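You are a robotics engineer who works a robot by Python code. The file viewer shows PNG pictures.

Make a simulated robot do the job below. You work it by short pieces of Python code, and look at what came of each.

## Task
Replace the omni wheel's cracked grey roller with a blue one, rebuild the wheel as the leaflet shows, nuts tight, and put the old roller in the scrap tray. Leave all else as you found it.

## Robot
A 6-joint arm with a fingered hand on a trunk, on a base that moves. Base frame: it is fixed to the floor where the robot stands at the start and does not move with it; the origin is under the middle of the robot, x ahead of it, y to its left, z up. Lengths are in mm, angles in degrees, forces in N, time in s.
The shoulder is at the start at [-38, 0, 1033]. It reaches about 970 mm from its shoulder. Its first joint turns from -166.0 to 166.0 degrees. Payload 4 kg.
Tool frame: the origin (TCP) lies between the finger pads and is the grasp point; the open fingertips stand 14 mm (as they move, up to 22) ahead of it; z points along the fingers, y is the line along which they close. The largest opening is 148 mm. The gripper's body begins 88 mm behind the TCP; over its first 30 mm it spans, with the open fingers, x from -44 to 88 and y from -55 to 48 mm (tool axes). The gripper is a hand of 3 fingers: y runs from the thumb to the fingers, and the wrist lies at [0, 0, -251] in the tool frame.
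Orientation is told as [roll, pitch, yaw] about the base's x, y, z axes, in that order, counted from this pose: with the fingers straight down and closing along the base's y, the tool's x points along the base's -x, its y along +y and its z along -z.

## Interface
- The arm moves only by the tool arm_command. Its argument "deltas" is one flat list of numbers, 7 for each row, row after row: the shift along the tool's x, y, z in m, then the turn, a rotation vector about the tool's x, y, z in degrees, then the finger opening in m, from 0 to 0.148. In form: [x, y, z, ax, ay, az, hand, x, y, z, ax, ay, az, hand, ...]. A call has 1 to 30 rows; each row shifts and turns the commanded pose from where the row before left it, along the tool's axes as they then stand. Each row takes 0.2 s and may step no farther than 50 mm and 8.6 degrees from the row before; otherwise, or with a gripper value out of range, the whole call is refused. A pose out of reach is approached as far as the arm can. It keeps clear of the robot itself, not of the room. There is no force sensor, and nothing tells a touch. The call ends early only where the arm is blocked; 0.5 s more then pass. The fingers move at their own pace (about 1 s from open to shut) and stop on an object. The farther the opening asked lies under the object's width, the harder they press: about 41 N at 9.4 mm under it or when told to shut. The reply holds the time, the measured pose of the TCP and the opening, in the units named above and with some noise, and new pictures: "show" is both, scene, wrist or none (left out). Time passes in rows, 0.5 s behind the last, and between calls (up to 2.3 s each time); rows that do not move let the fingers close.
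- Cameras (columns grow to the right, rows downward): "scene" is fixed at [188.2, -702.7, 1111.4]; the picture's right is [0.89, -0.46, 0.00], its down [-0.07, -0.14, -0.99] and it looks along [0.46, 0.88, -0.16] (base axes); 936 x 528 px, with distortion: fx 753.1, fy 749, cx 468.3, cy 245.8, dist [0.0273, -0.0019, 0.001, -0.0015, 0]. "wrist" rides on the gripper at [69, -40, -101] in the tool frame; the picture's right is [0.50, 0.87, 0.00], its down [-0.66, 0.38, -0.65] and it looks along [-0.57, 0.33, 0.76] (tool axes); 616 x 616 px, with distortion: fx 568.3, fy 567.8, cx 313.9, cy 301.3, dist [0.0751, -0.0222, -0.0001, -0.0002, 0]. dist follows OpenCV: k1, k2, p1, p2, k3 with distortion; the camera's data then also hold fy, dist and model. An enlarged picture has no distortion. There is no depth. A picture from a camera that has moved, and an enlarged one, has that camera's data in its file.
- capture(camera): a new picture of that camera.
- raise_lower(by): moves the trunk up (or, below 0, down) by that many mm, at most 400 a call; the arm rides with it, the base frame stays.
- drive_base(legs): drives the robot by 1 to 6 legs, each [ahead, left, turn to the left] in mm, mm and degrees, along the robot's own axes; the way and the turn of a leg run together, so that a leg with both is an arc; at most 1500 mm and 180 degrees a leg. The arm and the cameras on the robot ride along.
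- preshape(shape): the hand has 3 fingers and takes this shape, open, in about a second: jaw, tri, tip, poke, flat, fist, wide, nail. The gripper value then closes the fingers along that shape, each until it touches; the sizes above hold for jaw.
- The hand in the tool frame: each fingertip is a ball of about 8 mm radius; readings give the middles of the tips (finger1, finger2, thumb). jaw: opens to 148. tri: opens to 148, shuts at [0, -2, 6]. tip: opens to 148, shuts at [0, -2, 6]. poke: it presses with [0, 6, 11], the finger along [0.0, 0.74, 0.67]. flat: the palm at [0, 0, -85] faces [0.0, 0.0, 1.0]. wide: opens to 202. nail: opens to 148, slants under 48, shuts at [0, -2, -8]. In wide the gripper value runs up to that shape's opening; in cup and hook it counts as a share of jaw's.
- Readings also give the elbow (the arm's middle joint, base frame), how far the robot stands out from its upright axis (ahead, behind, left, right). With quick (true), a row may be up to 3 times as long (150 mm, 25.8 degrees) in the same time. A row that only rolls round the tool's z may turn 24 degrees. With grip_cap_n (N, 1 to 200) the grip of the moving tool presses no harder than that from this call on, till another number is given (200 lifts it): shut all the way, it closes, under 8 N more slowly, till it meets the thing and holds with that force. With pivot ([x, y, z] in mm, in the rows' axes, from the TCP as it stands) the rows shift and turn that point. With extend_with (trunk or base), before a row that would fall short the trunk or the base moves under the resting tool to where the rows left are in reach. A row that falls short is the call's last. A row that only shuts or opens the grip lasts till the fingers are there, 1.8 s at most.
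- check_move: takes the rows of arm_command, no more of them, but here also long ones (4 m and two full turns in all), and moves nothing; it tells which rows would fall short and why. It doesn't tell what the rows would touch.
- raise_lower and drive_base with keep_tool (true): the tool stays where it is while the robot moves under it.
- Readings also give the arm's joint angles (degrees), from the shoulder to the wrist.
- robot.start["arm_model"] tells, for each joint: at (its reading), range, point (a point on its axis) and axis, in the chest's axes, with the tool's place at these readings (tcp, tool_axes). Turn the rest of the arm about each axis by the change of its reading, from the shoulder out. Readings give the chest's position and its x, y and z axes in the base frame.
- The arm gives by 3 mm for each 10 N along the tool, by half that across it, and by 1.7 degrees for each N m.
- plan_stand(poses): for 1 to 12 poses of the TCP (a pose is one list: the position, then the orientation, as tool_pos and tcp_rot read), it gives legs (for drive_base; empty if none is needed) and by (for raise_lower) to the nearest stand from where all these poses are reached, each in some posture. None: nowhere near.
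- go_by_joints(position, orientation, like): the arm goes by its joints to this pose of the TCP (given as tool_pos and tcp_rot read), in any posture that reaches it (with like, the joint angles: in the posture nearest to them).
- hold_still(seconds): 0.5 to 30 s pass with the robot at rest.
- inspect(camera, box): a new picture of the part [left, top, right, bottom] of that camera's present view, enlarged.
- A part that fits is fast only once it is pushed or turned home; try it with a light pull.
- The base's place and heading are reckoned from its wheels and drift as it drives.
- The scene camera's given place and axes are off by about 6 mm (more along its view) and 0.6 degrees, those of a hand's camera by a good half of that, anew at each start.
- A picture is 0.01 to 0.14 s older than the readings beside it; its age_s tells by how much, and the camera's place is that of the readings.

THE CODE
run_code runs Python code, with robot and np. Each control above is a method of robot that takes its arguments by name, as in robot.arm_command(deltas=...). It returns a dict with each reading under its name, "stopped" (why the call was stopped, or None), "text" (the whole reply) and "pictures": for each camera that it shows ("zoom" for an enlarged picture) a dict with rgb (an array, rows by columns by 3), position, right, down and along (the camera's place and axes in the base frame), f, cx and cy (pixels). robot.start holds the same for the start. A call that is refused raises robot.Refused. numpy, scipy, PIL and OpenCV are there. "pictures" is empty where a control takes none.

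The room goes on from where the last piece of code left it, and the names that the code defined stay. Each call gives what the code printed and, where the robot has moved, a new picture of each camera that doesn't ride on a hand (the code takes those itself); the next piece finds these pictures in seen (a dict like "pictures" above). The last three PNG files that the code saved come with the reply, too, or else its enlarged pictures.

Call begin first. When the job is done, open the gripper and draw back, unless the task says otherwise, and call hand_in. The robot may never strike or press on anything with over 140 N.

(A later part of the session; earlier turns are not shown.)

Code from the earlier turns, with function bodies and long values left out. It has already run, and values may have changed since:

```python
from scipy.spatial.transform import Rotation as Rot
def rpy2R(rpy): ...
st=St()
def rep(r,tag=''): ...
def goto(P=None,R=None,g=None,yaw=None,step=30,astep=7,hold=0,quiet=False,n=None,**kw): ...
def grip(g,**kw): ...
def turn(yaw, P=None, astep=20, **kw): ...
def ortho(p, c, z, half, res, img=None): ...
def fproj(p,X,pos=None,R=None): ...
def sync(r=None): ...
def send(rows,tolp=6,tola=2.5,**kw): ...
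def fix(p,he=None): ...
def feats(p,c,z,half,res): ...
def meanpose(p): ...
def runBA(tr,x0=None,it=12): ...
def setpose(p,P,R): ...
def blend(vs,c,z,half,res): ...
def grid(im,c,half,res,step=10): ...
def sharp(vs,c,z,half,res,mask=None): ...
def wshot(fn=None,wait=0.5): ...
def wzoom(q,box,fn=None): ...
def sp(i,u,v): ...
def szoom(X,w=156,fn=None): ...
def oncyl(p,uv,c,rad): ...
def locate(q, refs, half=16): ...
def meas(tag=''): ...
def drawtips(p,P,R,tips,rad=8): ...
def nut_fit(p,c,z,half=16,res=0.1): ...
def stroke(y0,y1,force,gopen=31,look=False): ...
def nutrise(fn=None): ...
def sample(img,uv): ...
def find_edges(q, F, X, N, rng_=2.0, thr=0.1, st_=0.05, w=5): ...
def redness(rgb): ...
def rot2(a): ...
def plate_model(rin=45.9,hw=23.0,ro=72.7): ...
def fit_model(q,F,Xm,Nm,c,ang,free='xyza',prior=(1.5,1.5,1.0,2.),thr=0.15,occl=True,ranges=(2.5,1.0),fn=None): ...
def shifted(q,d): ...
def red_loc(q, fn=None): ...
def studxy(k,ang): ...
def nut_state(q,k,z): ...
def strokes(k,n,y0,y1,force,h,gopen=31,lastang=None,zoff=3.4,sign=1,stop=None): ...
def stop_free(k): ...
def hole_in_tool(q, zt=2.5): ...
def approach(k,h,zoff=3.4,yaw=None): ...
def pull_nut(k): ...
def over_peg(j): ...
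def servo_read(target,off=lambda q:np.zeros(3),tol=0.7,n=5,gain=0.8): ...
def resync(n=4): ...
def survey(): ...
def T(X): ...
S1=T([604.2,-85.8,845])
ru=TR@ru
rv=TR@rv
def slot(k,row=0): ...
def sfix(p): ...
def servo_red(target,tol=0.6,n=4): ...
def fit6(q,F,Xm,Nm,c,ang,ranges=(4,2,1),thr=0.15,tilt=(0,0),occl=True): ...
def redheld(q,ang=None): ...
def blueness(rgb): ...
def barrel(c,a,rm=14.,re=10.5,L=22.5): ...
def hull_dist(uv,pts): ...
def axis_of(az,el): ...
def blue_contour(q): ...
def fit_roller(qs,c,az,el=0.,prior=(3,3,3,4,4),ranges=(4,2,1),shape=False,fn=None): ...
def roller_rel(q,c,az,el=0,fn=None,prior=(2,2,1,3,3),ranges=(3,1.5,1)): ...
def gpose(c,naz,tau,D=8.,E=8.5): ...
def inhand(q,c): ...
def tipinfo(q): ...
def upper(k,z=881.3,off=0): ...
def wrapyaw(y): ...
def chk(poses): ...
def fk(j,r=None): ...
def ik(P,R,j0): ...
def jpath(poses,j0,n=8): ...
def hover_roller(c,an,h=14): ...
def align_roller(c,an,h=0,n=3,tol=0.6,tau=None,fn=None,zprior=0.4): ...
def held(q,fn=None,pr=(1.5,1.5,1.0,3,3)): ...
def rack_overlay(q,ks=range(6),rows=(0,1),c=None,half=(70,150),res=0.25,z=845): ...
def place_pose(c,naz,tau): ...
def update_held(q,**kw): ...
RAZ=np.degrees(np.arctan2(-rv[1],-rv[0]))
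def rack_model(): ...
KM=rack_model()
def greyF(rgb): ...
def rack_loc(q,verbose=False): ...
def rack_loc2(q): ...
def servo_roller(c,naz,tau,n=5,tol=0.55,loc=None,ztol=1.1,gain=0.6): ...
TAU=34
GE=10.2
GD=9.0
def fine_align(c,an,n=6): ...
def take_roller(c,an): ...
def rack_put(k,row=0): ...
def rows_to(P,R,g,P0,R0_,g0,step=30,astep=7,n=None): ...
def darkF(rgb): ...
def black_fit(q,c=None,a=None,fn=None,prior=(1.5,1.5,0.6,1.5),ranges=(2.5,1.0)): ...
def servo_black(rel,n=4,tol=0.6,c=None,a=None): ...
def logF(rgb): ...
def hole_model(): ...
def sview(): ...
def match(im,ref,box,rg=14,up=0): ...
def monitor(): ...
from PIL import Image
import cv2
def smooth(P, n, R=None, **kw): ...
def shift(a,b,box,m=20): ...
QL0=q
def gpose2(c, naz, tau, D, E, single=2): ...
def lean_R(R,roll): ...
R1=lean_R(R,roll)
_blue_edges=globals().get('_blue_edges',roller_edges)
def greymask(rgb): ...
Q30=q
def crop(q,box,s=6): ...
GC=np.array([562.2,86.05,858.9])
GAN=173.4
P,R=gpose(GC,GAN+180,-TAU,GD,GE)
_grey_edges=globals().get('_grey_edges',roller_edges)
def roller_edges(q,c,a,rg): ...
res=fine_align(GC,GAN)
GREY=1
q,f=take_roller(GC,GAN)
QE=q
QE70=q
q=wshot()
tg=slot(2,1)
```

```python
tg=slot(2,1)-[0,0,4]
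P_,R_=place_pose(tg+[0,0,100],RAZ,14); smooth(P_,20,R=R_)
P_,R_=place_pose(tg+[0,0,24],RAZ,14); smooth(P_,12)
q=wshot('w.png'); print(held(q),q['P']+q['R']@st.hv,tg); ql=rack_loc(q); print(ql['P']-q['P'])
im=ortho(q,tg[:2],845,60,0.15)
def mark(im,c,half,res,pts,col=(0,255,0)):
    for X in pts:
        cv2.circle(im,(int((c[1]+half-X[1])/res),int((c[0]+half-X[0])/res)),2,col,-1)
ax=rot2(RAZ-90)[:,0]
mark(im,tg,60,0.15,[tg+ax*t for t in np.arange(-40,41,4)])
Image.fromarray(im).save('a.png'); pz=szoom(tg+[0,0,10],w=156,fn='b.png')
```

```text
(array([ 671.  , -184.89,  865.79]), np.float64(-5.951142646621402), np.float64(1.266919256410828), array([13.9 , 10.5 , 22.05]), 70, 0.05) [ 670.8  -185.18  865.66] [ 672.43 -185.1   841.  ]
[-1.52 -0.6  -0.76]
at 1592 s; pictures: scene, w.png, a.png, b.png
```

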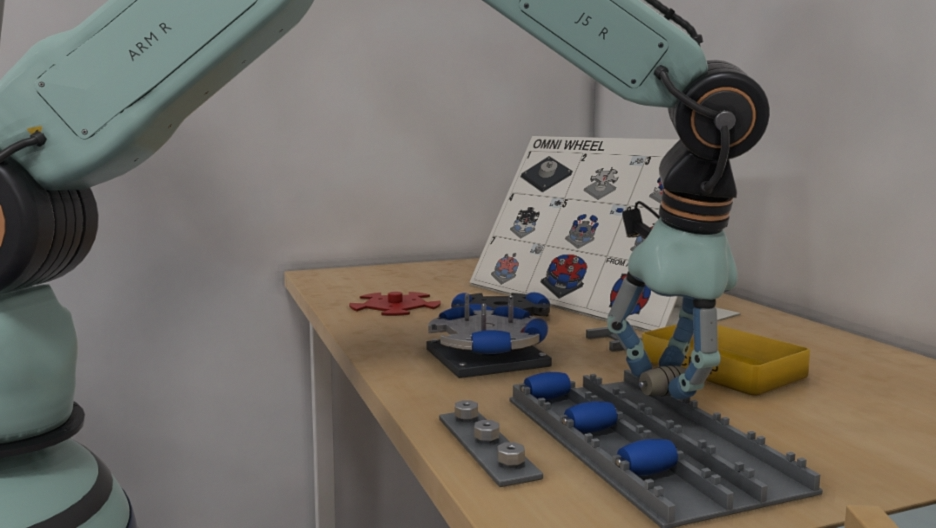

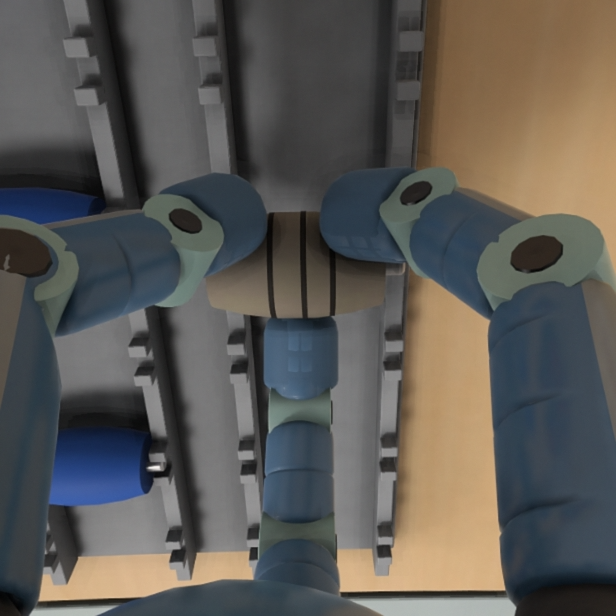

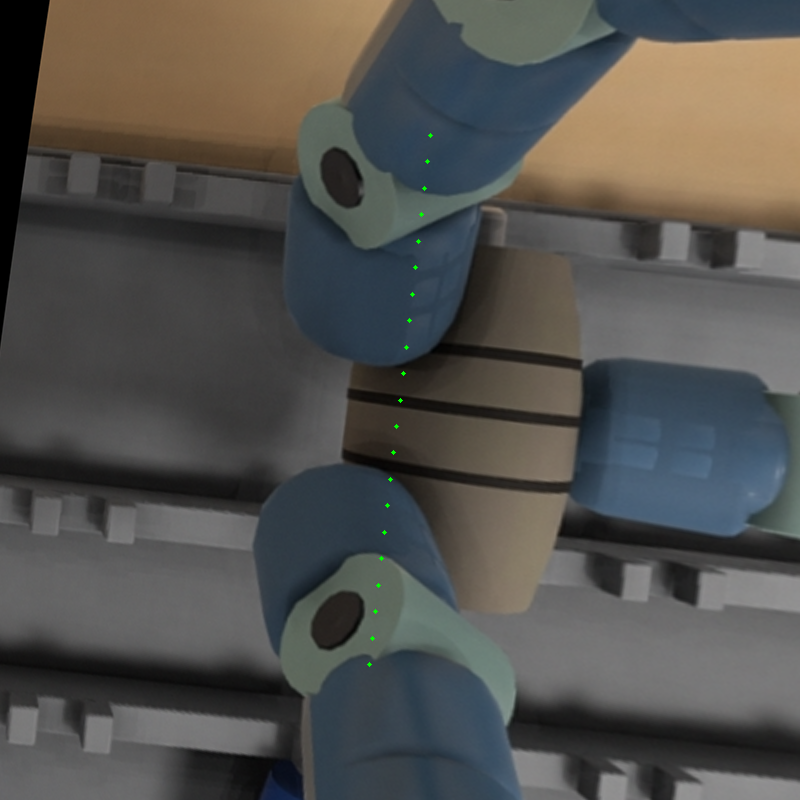

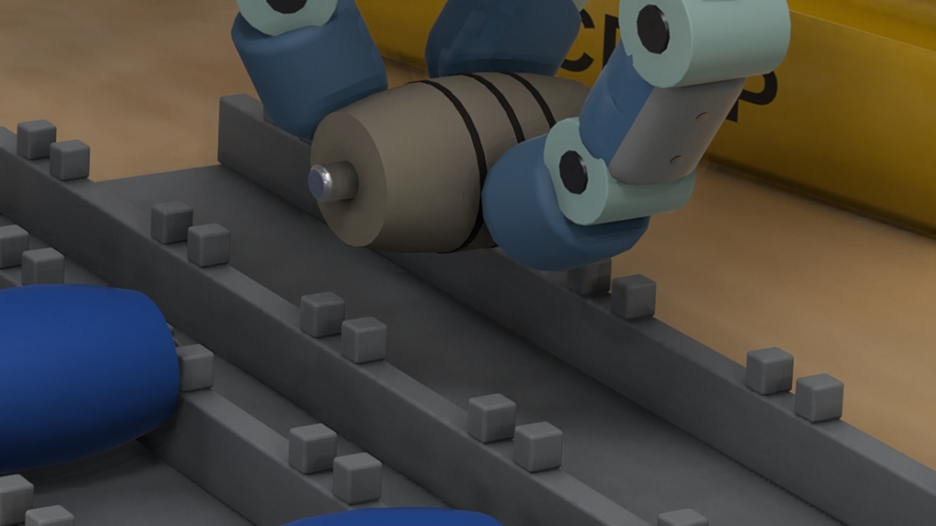

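```python
f=fit_model(q,greyF(q['rgb']),*KM,S1,RAZ-90,prior=(1,1,0.6,0.15),thr=0.08,occl=False,ranges=(1.8,0.9),fn='a.png'); print(f,S1, KM[0].min(0),KM[0].max(0),np.unique(np.round(KM[0][:,0],1)))
```

```text
(array([603.56, -87.26, 845.76]), np.float64(-6.512425112335278), 77, 0.11963205156074086) [602.04 -87.85 845.  ] [ -27.8 -229.2    0. ] [58.2  7.7  0. ] [-27.8 -26.5 -24.1 -22.8  22.8  24.1  26.5  27.8  53.2  54.5  56.9  58.2]
at 1592 s; pictures: a.png
```

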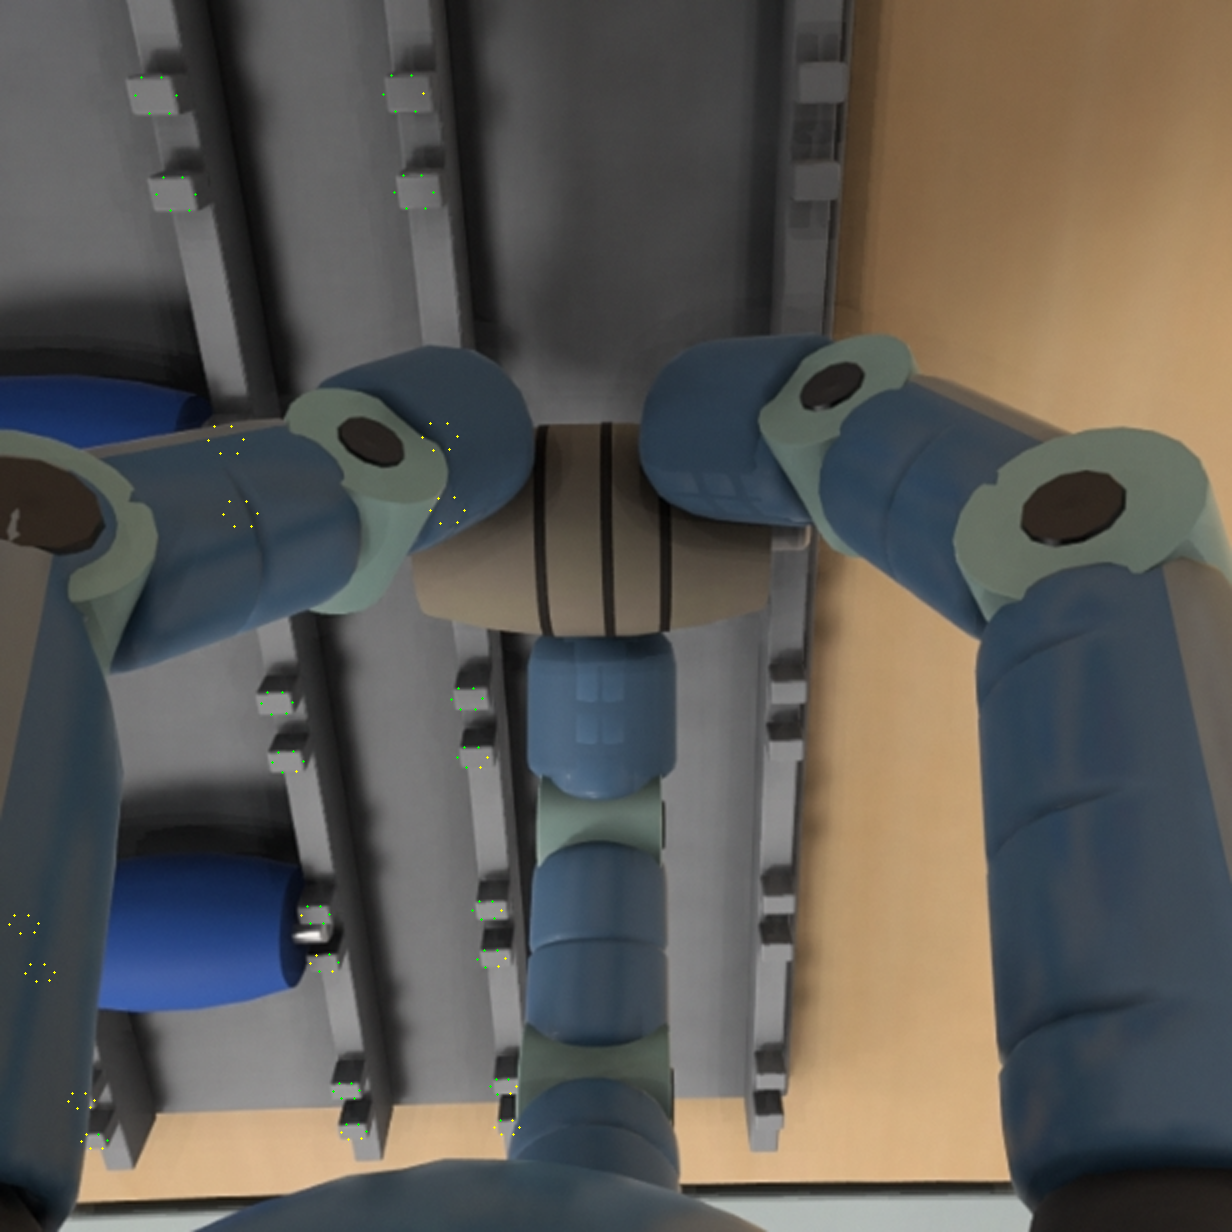

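```python
m=np.abs(KM[0][:,0])<30; KM1=(KM[0][m],KM[1][m]); S1b=S1+82*ru
f=fit_model(q,greyF(q['rgb']),*KM1,S1b+[1.5,0.5,0.5],RAZ-90,prior=(1.5,1,0.6,0.15),thr=0.08,occl=False,ranges=(1.5,0.9),fn='a.png'); print(f,S1b)
S1b=np.r_[f[0][:2],845.]
def rack_loc1(q):
    f=fit_model(q,greyF(q['rgb']),*KM1,S1b,RAZ-90,prior=(1,1,0.6,0.15),thr=0.08,occl=False,ranges=(1.5,0.9))
    if not f: return q
    d=S1b-f[0]; return shifted(q,np.array([0.7*d[0],0.7*d[1],0]))
tg=S1b+2*44.3*rv-[0,0,4]; print(tg); TGG=tg.copy()
q,e=servo_roller(tg+[0,0,18],RAZ,14,loc=rack_loc1,n=6,tol=0.5)
goto(st.P+[0,0,e[2]-9],step=2.5,quiet=True); q,e=servo_roller(tg+[0,0,9],RAZ,14,loc=rack_loc1,tol=0.7)
pa=szoom(tg+[0,0,5],w=156,fn='b.png'); Image.fromarray(q['rgb']).save('w.png')
```

```text
(array([684.92, -96.3 , 846.  ]), np.float64(-6.433783958158743), 76, 0.18456888685534092) [683.51 -97.19 845.  ]
[ 674.83 -184.33  841.  ]
  roller [ 670.79 -185.19  865.66] e [ 4.05  0.86 -6.66] ea [0.17 0.21 0.07] shift in hand [0.33 0.01 0.01] az -6.0 el 1.2
  roller [ 674.76 -184.64  859.93] e [ 0.07  0.31 -0.93] ea [0.18 0.2  0.05] shift in hand [ 0.14 -0.06  0.14] az -6.9 el -0.1
  roller [ 675.86 -184.83  850.62] e [-1.03  0.5  -0.62] ea [0.18 0.21 0.04] shift in hand [ 0.43 -0.15 -0.01] az -6.4 el 2.2
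  roller [ 675.5  -184.85  850.67] e [-0.67  0.53 -0.67] ea [0.18 0.21 0.03] shift in hand [ 0.39 -0.15  0.03] az -6.6 el 1.9
at 1596 s; pictures: scene, a.png, b.png, w.png
```

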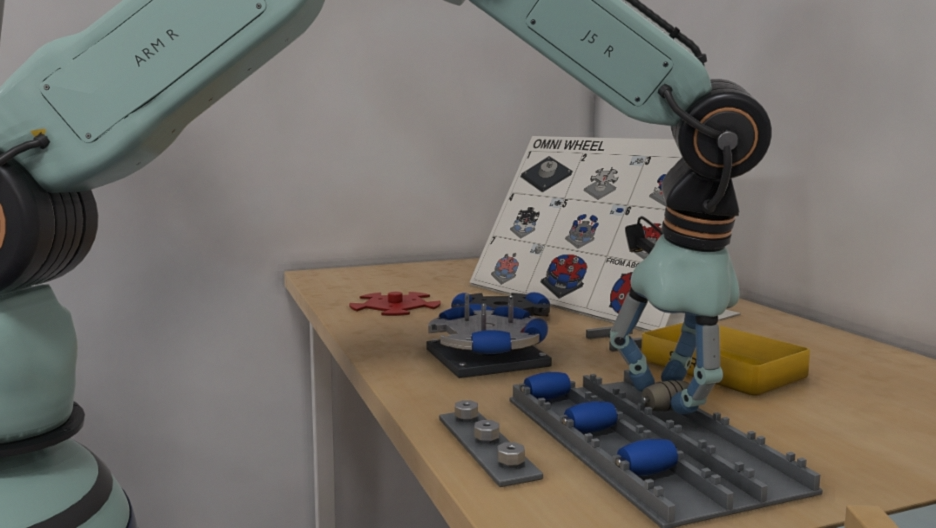

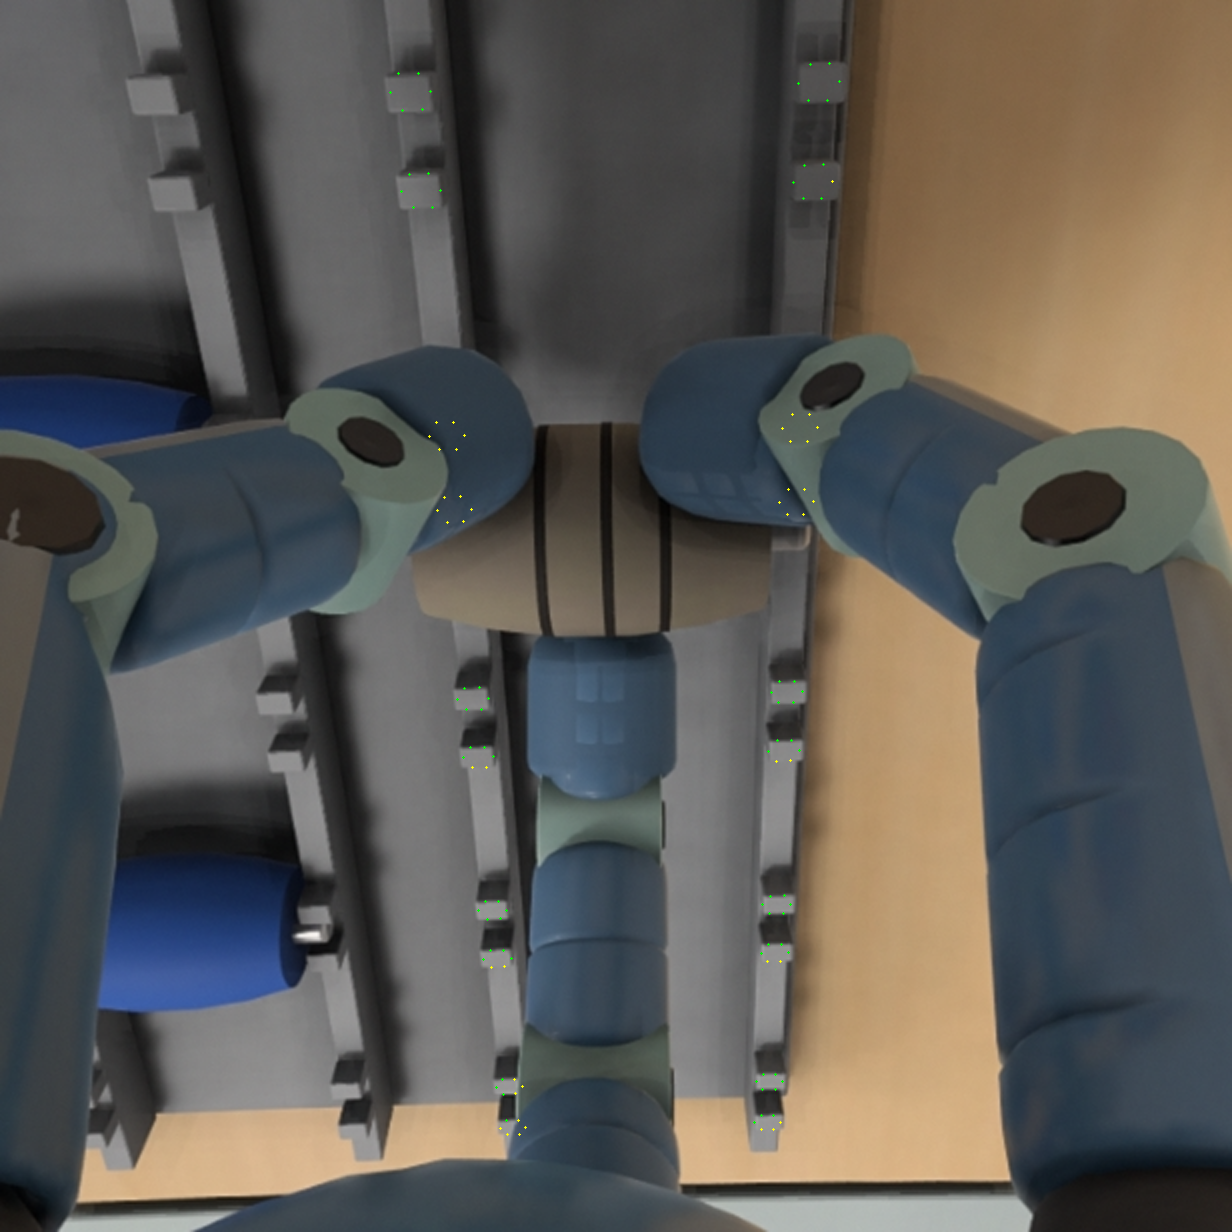

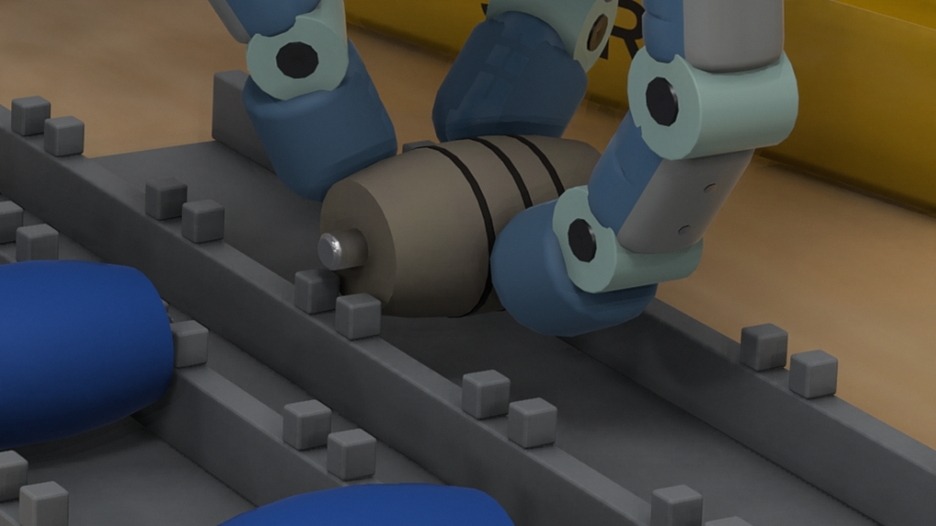

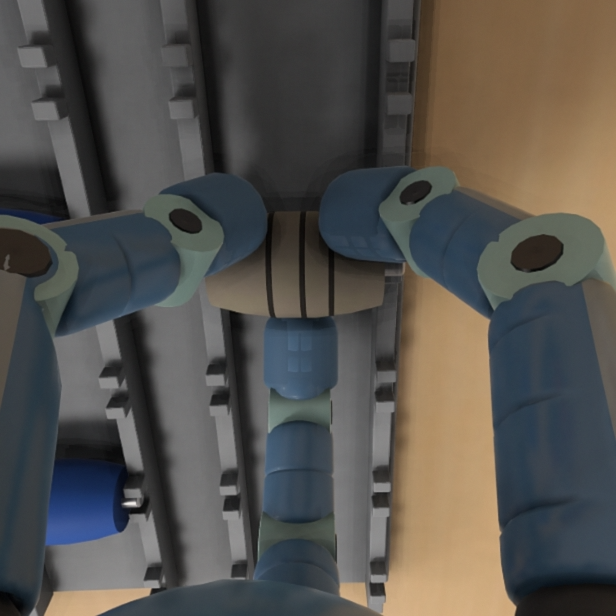

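```python
goto(st.P+[-0.5,0.3,e[2]-8],step=2,quiet=True); q,e=servo_roller(tg+[0,0,1],RAZ,14,loc=rack_loc1,n=1)
pa=szoom(tg+[0,0,5],w=156,fn='b.png'); Image.fromarray(q['rgb']).save('w.png')
```

```text
roller [ 674.04 -185.1   841.06] e [0.79 0.77 0.94] ea [0.21 0.2  0.09] shift in hand [0.32 0.56 0.09] az -6.3 el 0.3
at 1598 s; pictures: scene, b.png, w.png
```

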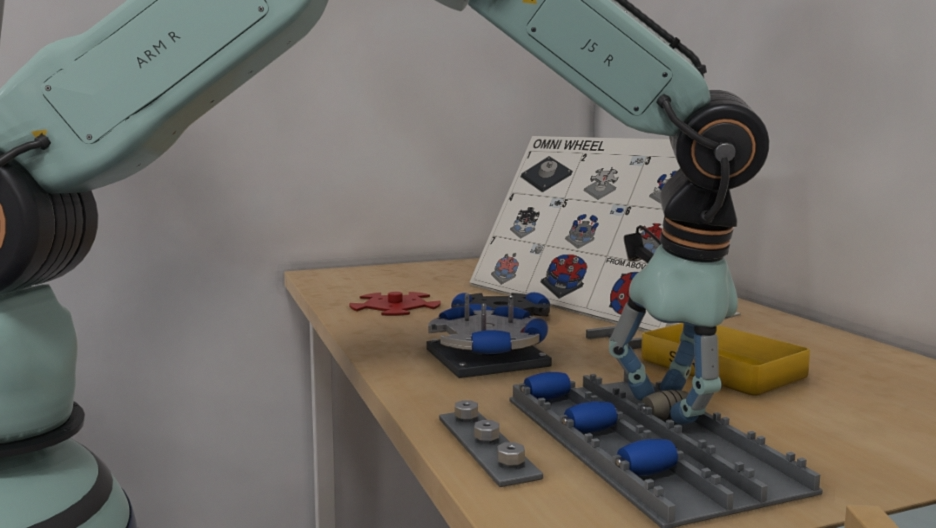

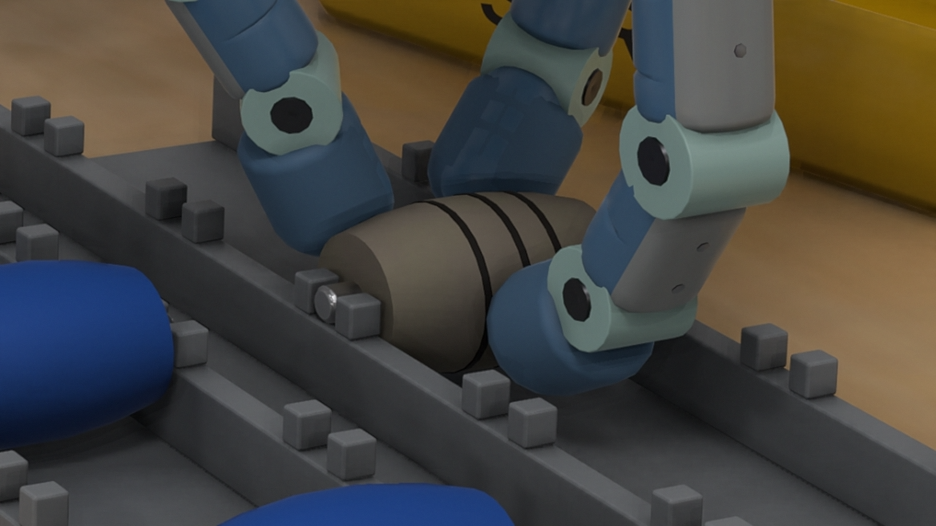

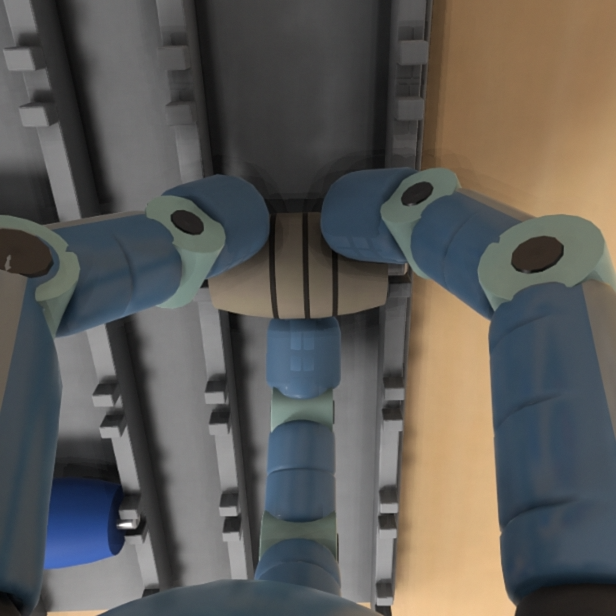

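```python
grip(48); smooth(st.P+[0,0,55],10)
q=wshot(); f=fit_roller(q,TGG,RAZ-90,prior=(2,2,0.5,2,0.5)); print('grey',f); GP=f[0].copy()
GREY=False
SP=np.array([601.6,-87.4,841.])
P,R=gpose(SP,RAZ,-14,GD,GE)
smooth(P+[0,0,60],14,R=R); grip(52); smooth(P+[0,0,20],8)
def rack_align(c,h,n=4,tol=0.6,D=None,E=None,fn=None):
    D=GD if D is None else D; E=GE if E is None else E
    for i in range(n):
        q=wshot(); f=roller_rel(q,c,RAZ-90,prior=(2,2,0.4,2,0.5),fn=fn); P,R=gpose(f[0],f[1]+90,-14,D,E); e=P+[0,0,h]-q['P']; ea=Rot.from_matrix(R@q['R'].T).as_rotvec(degrees=True)
        print('  align',f[0],'az %.1f'%f[1],f[4:],'inhand',inhand(q,f[0]),'e',e,'ea',ea)
        if (np.abs(e).max()<tol and np.linalg.norm(ea)<0.8) or i==n-1: break
        goto(st.P+np.where(np.abs(e)>2.5,0.9,0.65)*e,R=Rot.from_rotvec(ea*(0.8 if np.linalg.norm(ea)>0.5 else 0),degrees=True).as_matrix()@st.R,step=4,quiet=True)
    return q,f
q,f=rack_align(SP,18,n=3,fn='b.png'); Image.fromarray(q['rgb']).save('w.png')
```

```text
grip 48.1 tips [[26.4, 16.0, 5.5], [-29.3, 17.1, 6.5], [-0.2, -31.8, 6.1]] pos [674.9, -179.3, 854.7] [-6.9, 12.0, -128.1]
grey (array([ 675.08, -185.65,  841.26]), np.float64(-6.298405595575842), np.float64(0.009825089878050582), array([13.9 , 10.5 , 22.05]), 136, 0.05)
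grip 51.5 tips [[28.6, 17.2, 6.4], [-29.1, 17.1, 5.9], [-0.3, -33.9, 5.6]] pos [601.3, -82.2, 914.5] [-7.1, 12.1, -127.2]
  align [600.8  -87.66 840.44] az -6.2 (93, 0.05) inhand [13.4  -0.98 30.68] e [-0.98  0.75 -2.93] ea [ 0.07 -0.11  0.23]
  align [601.53 -87.27 841.17] az -6.3 (93, 0.05) inhand [12.79  0.23 28.49] e [ 0.25  0.67 -0.65] ea [ 0.08 -0.09  0.1 ]
  align [600.84 -87.5  841.18] az -6.4 (94, 0.05) inhand [13.52 -0.17 27.32] e [-0.25 -0.27  0.31] ea [ 0.08 -0.08  0.08]
at 1610 s; pictures: scene, b.png, w.png
```

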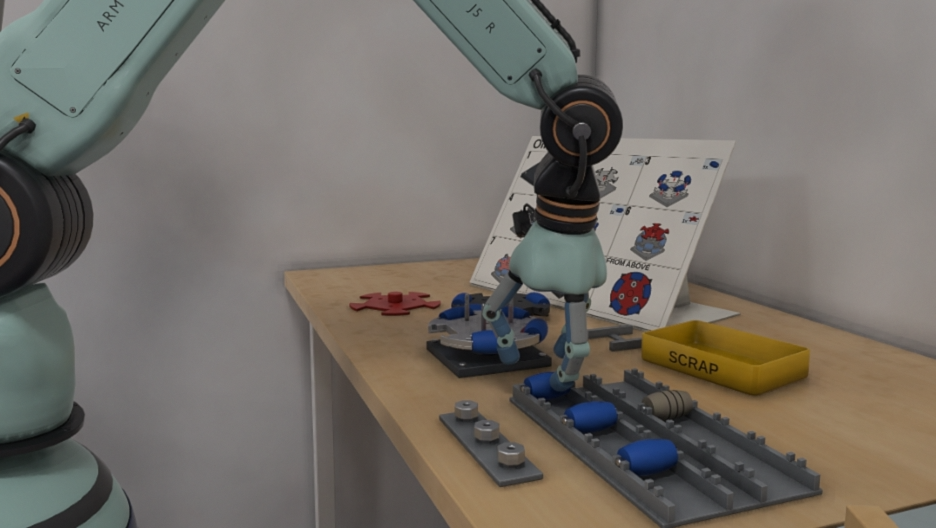

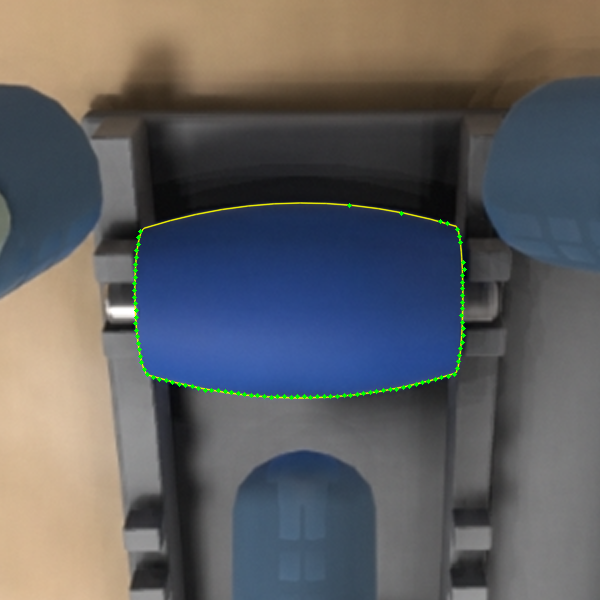

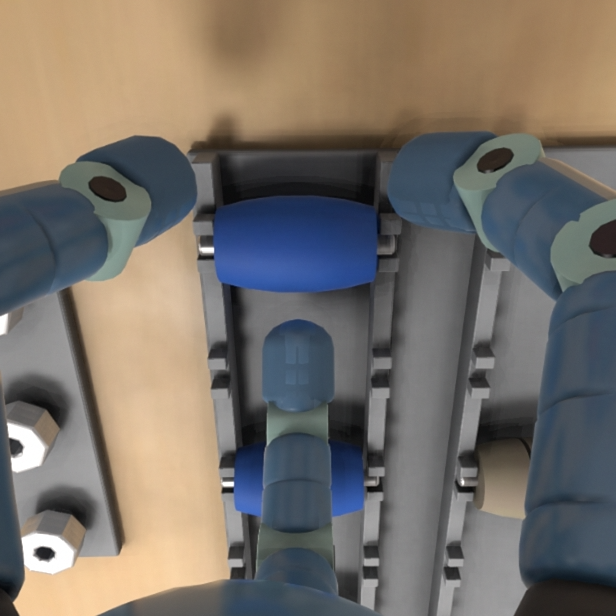

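```python
goto(st.P+[0,0,-17.5],step=3.5,quiet=True)
q,f=rack_align(SP,0,n=5,tol=0.7,E=10.3)
def take_rack(c):
    send([[0]*6+[0]],grip_cap_n=6); r=st.last; print(r['tool_pos'],r['grip_width'],r['fingertips'])
    goto(st.P+[0,0,6],n=3,quiet=True); q=wshot(); f=roller_rel(q,c+[0,0,5.5],RAZ-90,prior=(2,2,1.5,2,1.5)); print('up',f[:3],inhand(q,f[0]),q['P'],st.P,tipinfo(q))
    st.hv=q['R'].T@(f[0]-q['P']); st.ha=q['R'].T@axis_of(f[1],f[2]); return q,f
q,f=take_rack(f[0])
smooth(st.P+[0,0,30],8); q=wshot('w.png'); print(update_held(q,fn='b.png'),inhand(q,q['P']+q['R']@st.hv),tipinfo(q))
```

```text
align [600.68 -87.64 840.19] az -6.4 (79, 0.05) inhand [9.05 0.61 9.95] e [ 0.57 -0.23  0.33] ea [ 0.1  -0.11  0.03]
[601.2, -81.0, 853.0] 24.8 [[16.0, 8.4, 5.9], [-24.5, 13.3, 6.2], [0.0, -17.8, 6.0]]
up (array([601.78, -87.5 , 846.08]), np.float64(-7.136294328651316), np.float64(0.020566612980722793)) [ 9.85  1.49 10.88] [601.08 -80.44 859.01] [601.83 -80.25 858.51] w 22.7 r [16.2 28.5 15.4] z [5.  6.1 5.6]
(array([601.68, -88.05, 876.75]), np.float64(-6.8619212716452465), np.float64(-1.4722558897167033), array([13.9 , 10.5 , 22.05]), 61, 0.05) [ 9.69  1.47 10.58] w 24.6 r [16.2 28.5 15.5] z [5.  6.1 5.1]
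at 1618 s; pictures: scene, w.png, b.png
```

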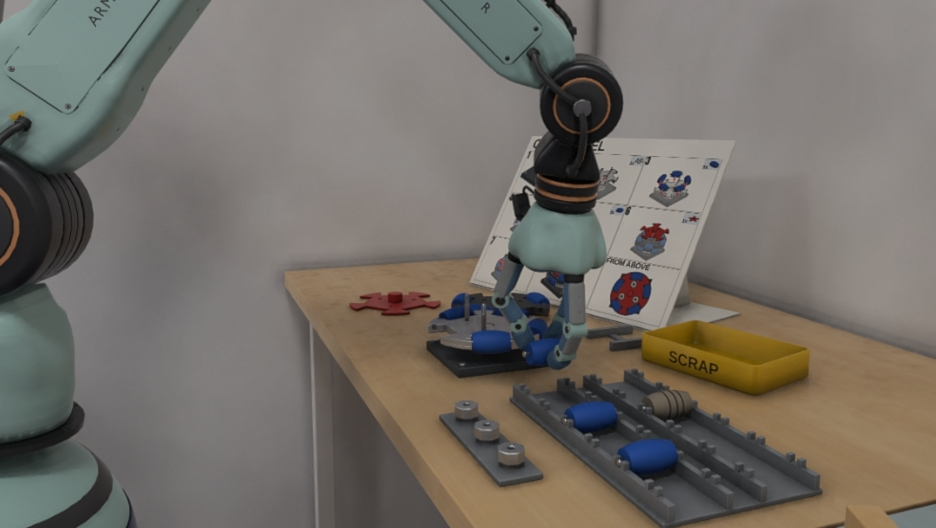

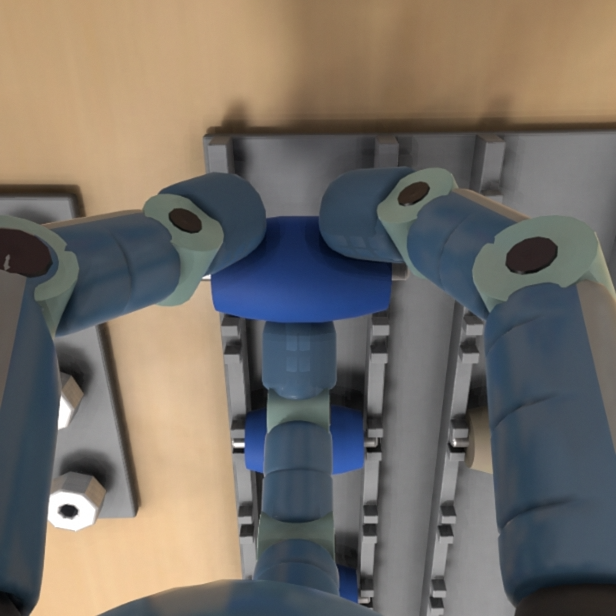

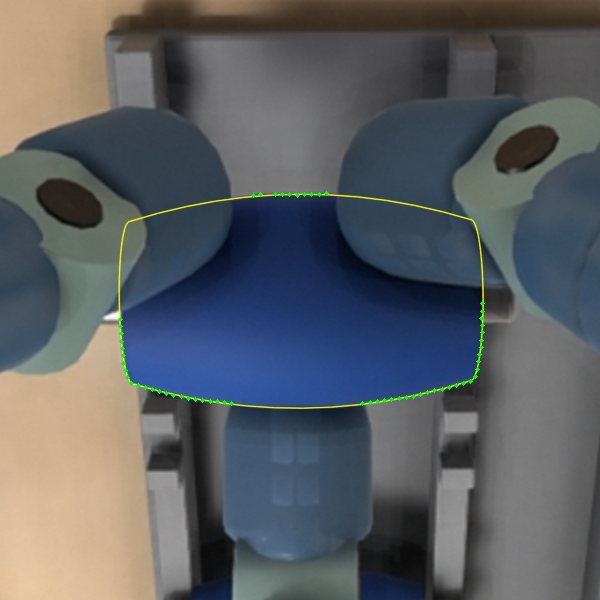

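```python
def pocket_model(rin=46.4,hw=23.5,ks=range(5),dh=True):
    X=[];N=[]
    for k in ks:
        Rk=rot2(72*k)
        for t in np.arange(-21,21.1,2.0): X.append(Rk@[rin,t,0]); N.append(Rk@[1,0,0])
        for s in (-1,1):
            for r_ in np.arange(rin+1.5,56,1.5): X.append(Rk@[r_,s*hw,0]); N.append(Rk@[0,-s,0])
    return np.array(X),np.array(N)
def fingermask(rgb,dil=5):
    f=cv2.GaussianBlur(rgb.astype(np.float32),(0,0),1.5); R_,G_,B_=f[...,0],f[...,1],f[...,2]
    m=(G_>R_*1.17)&(G_>25)&((B_-G_)/(B_+12)<0.36)
    m=cv2.morphologyEx(m.astype(np.uint8),cv2.MORPH_OPEN,np.ones((7,7),np.uint8))
    return cv2.dilate(m,np.ones((2*dil+1,2*dil+1),np.uint8))>0
SM=pocket_model()
def silverF(q):
    F=np.log(q['rgb'][...,0].astype(np.float32)+25); F[fingermask(q['rgb'])]=np.nan; return F
def silver_fit(q,c,a,fn=None,prior=(1.5,1.5,0.4,1.5)): return fit_model(q,silverF(q),*SM,c,a,prior=prior,thr=0.5,occl=True,ranges=(2.0,1.0),fn=fn)
SC=np.array([622.6,78.8,862.5]); SA=173.4
for nm,qq in (('QL0',QL0),('Q30',Q30),('QE70',QE70),('QE',QE)):
    f=silver_fit(qq,SC,SA,fn={'Q30':'a.png','QE':'b.png'}.get(nm)); print(nm,f,f[0]+61*rot2(f[1])[:,0])
```

```text
QL0 (array([621.97,  79.17, 860.03]), np.float64(173.64439869384609), 75, 0.0826797170194832) [561.35  85.92 860.03]
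Q30 (array([624.75,  78.71, 862.45]), np.float64(173.5963035447067), 31, 0.04483030036527425) [564.13  85.51 862.45]
QE70 (array([622.46,  79.73, 859.68]), np.float64(173.55445397526455), 46, 0.07149832095062317) [561.85  86.58 859.68]
QE (array([623.15,  79.06, 859.48]), np.float64(173.61461346436712), 50, 0.0704264761541964) [562.53  85.84 859.48]
at 1618 s; pictures: a.png, b.png
```

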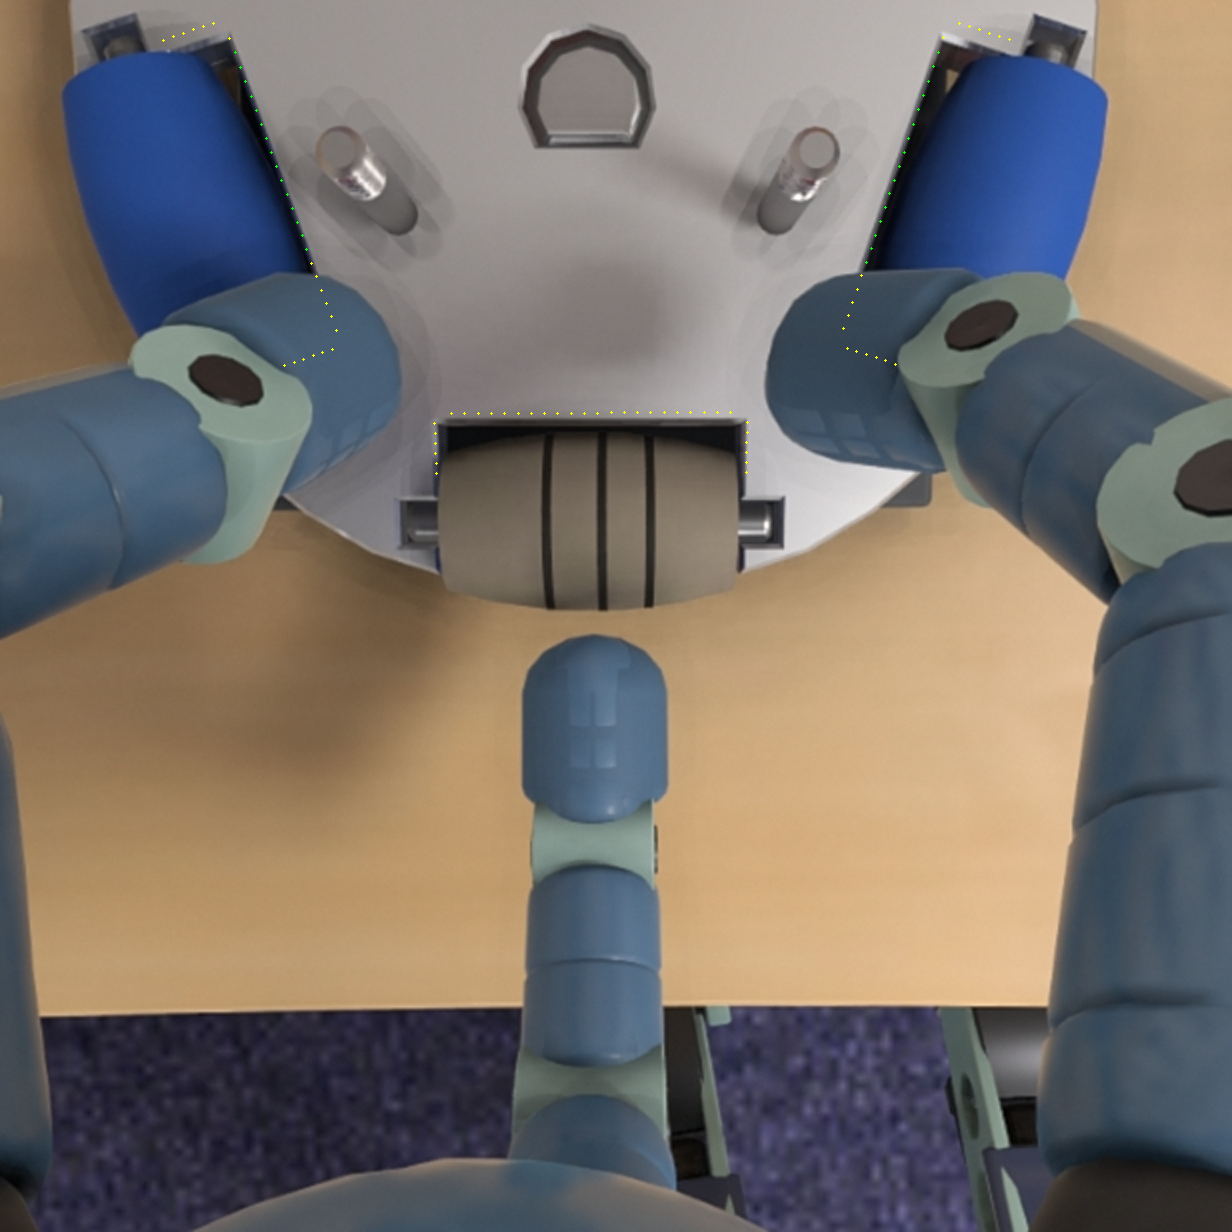

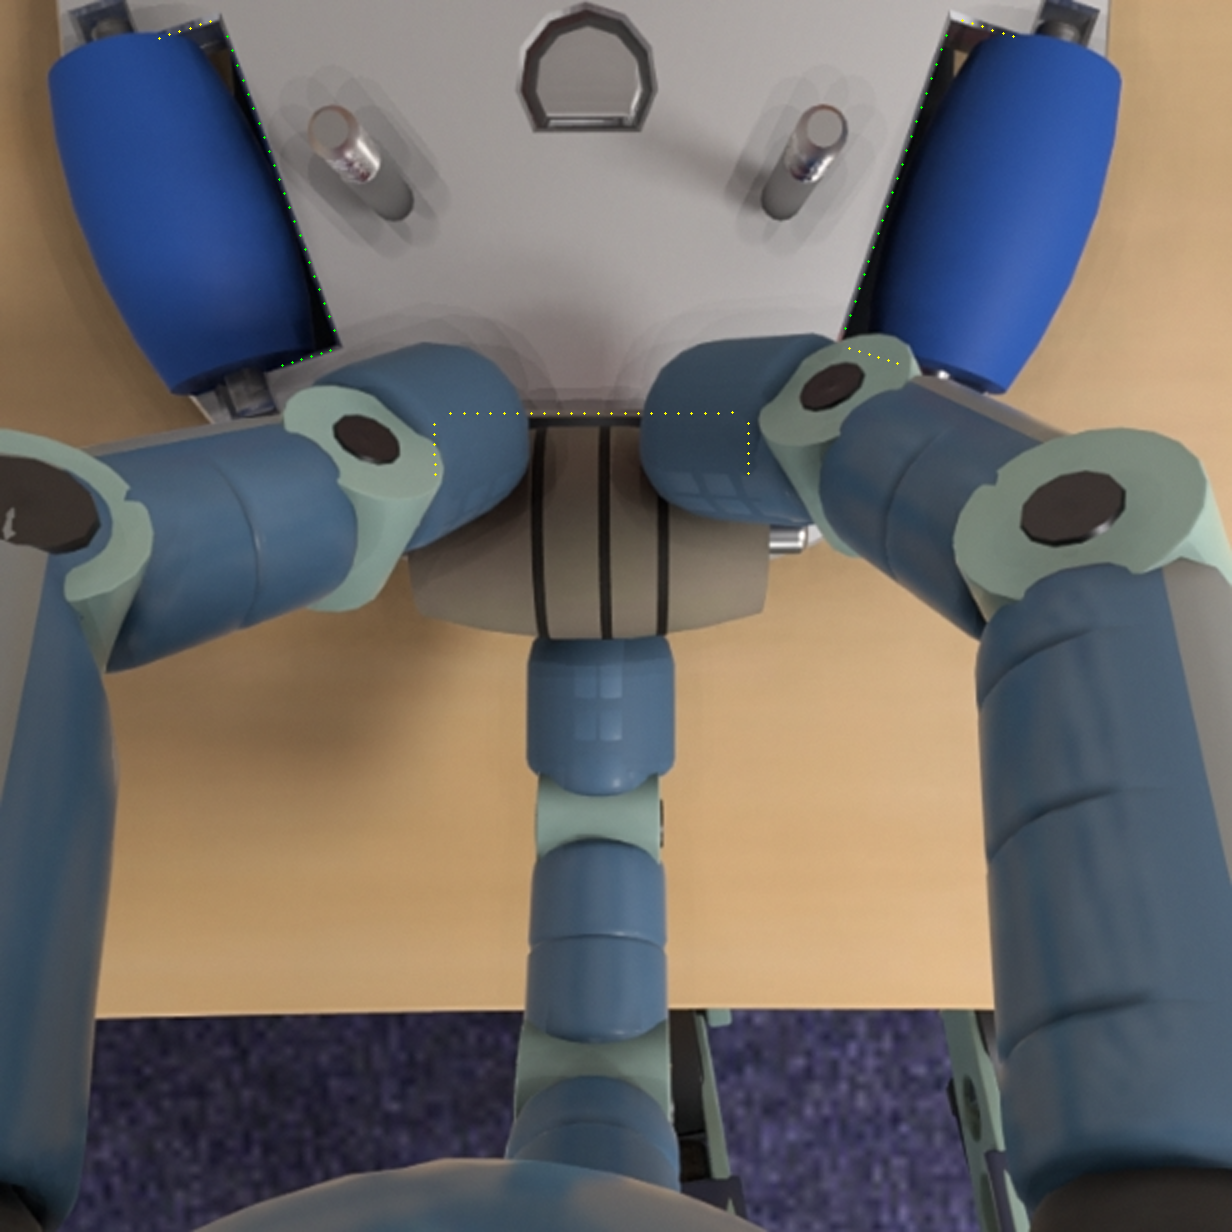

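```python
SM=pocket_model(45.6,23.7)
# plate frame in Q30 from the pocket seen directly
def rortho(q,c,a,z,half,res):
    # picture: down = along a, right = a+90
    n0,n1=int(2*half[0]/res),int(2*half[1]/res); u=(np.arange(n0)+.5)*res-half[0]; v=(np.arange(n1)+.5)*res-half[1]
    X=np.r_[c[:2],z]+u[:,None,None]*rot2(a)[:,0]+v[None,:,None]*rot2(a)[:,1]
    uv=fproj(q,X.reshape(-1,3)).astype(np.float32).reshape(n0,n1,2); return cv2.remap(q['rgb'],uv[...,0],uv[...,1],cv2.INTER_CUBIC)
c0=np.array([622.9,78.9,862.5]); a0=173.6
im=rortho(Q30,c0+30*rot2(a0)[:,0],a0,862.5,(45,40),0.08)
def px(u,v): return (int(round((v+40)/0.08)),int(round((u-30+45)/0.08)))
for u,v in [(0,0),(61,29.5),(61,-29.5),(57.2,27),(64.8,27),(57.2,-27),(64.8,-27),(45.6,23.7),(45.6,-23.7),(45.6,0),(0,9.7),(0,-9.7),(-9.7,0)]: cv2.drawMarker(im,px(u,v),(0,255,0),cv2.MARKER_CROSS,14,1)
Image.fromarray(im).save('a.png')
```

```text
at 1618 s; pictures: a.png
```

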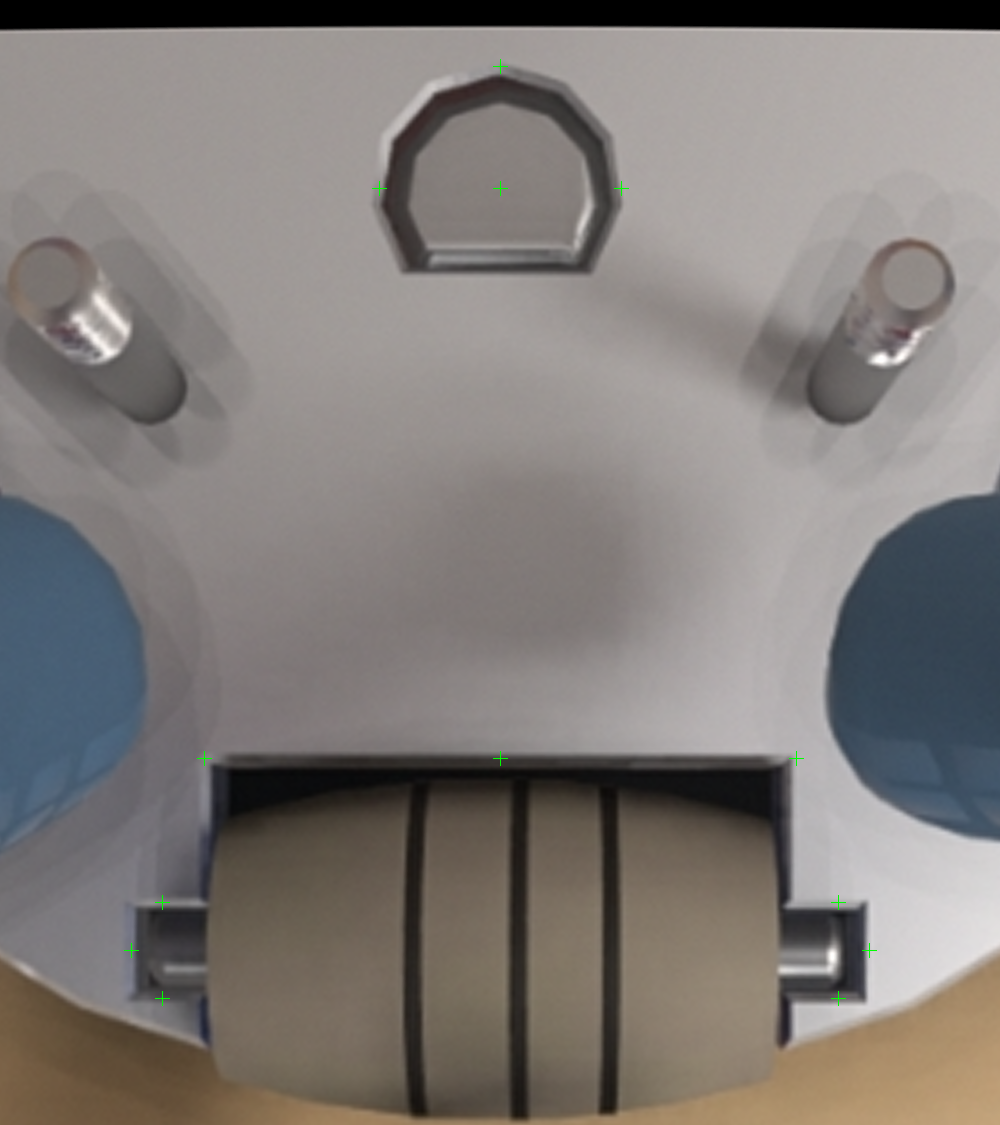

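```python
X,N=pocket_model(45.45,23.6); X=list(X); N=list(N)
for v in np.arange(-6,6.1,0.75): X.append([6.8,v,0]); N.append([-1,0,0])
SM=(np.array(X,float),np.array(N,float))
def silver_fit(q,c,a,fn=None,prior=(1.5,1.5,0.4,1.5)): return fit_model(q,silverF(q),*SM,c,a,prior=prior,thr=0.25,occl=True,ranges=(1.8,0.7),fn=fn)
SC=c0+0.25*rot2(a0-90)[:,0]; SA=173.6; print(SC, SC+61*rot2(SA)[:,0])
for nm,qq in (('QL0',QL0),('Q30',Q30),('QE70',QE70),('QE',QE)):
    f=silver_fit(qq,SC,SA,fn={'QE':'b.png'}.get(nm)); print(nm,f,f[0]+61*rot2(f[1])[:,0])
smooth([570,0,975],14,R=rpy2R([0,0,-126.5])); st.yaw=-126.5
smooth([560,80,975],10)
turn(60,astep=12)
tg=np.r_[(SC+61*rot2(SA)[:,0])[:2],858.9]
P,R=place_pose(tg,SA+180,TAU); R1=lean_R(R,83.4)
rep(smooth(P+[0,0,100],14,R=R1)); smooth(P+[0,0,70],8); rep(smooth(st.P,18,R=R)); smooth(P+[0,0,30],10)
q=wshot('w.png'); print(held(q),q['P']+q['R']@st.hv,inhand(q,held(q)[0]),tipinfo(q)); print(silver_fit(q,SC,SA,fn='a.png'))
```

```text
[622.93  79.15 862.5 ] [562.31  85.95 862.5 ]
QL0 (array([622.62,  79.01, 863.  ]), np.float64(173.48707920804367), 76, 0.09318591134833165) [562.01  85.93 863.  ]
Q30 (array([622.55,  78.88, 863.78]), np.float64(173.61056441324348), 48, 0.031029324566648062) [561.93  85.67 863.78]
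QE70 (array([621.62,  79.72, 864.29]), np.float64(173.8160644117966), 64, 0.06266826633957485) [560.98  86.3  864.29]
QE (array([622.26,  79.05, 863.29]), np.float64(173.40141103116486), 68, 0.045633403575269293) [561.67  86.06 863.29]
 t=1629.6 pos [564.7, 89.5, 974.4] rot [-32.1, -11.4, 63.7] g 24.9 err [0.08 1.97 1.35] j [-22.4, -7.6, 0.0, 134.2, -58.5, 23.8, -78.9] 
 t=1635.3 pos [562.9, 86.3, 942.7] rot [-17.0, 29.8, 139.6] g 24.9 err [-1.72 -1.23 -0.35] j [-21.8, -4.0, 0.0, 136.5, -71.4, 20.8, -148.9] 
(array([560.96,  85.85, 889.34]), np.float64(-96.38266630579288), np.float64(-0.31128745255565926), array([13.9 , 10.5 , 22.05]), 64, 0.05) [560.47  86.04 889.4 ] [ 9.3   1.6  10.91] w 24.8 r [16.2 26.6 15.6] z [5.  5.8 5.2]
(array([622.05,  78.39, 863.65]), np.float64(173.5813919345244), 65, 0.04351602028040174)
at 1638 s; pictures: scene, b.png, w.png, a.png
```

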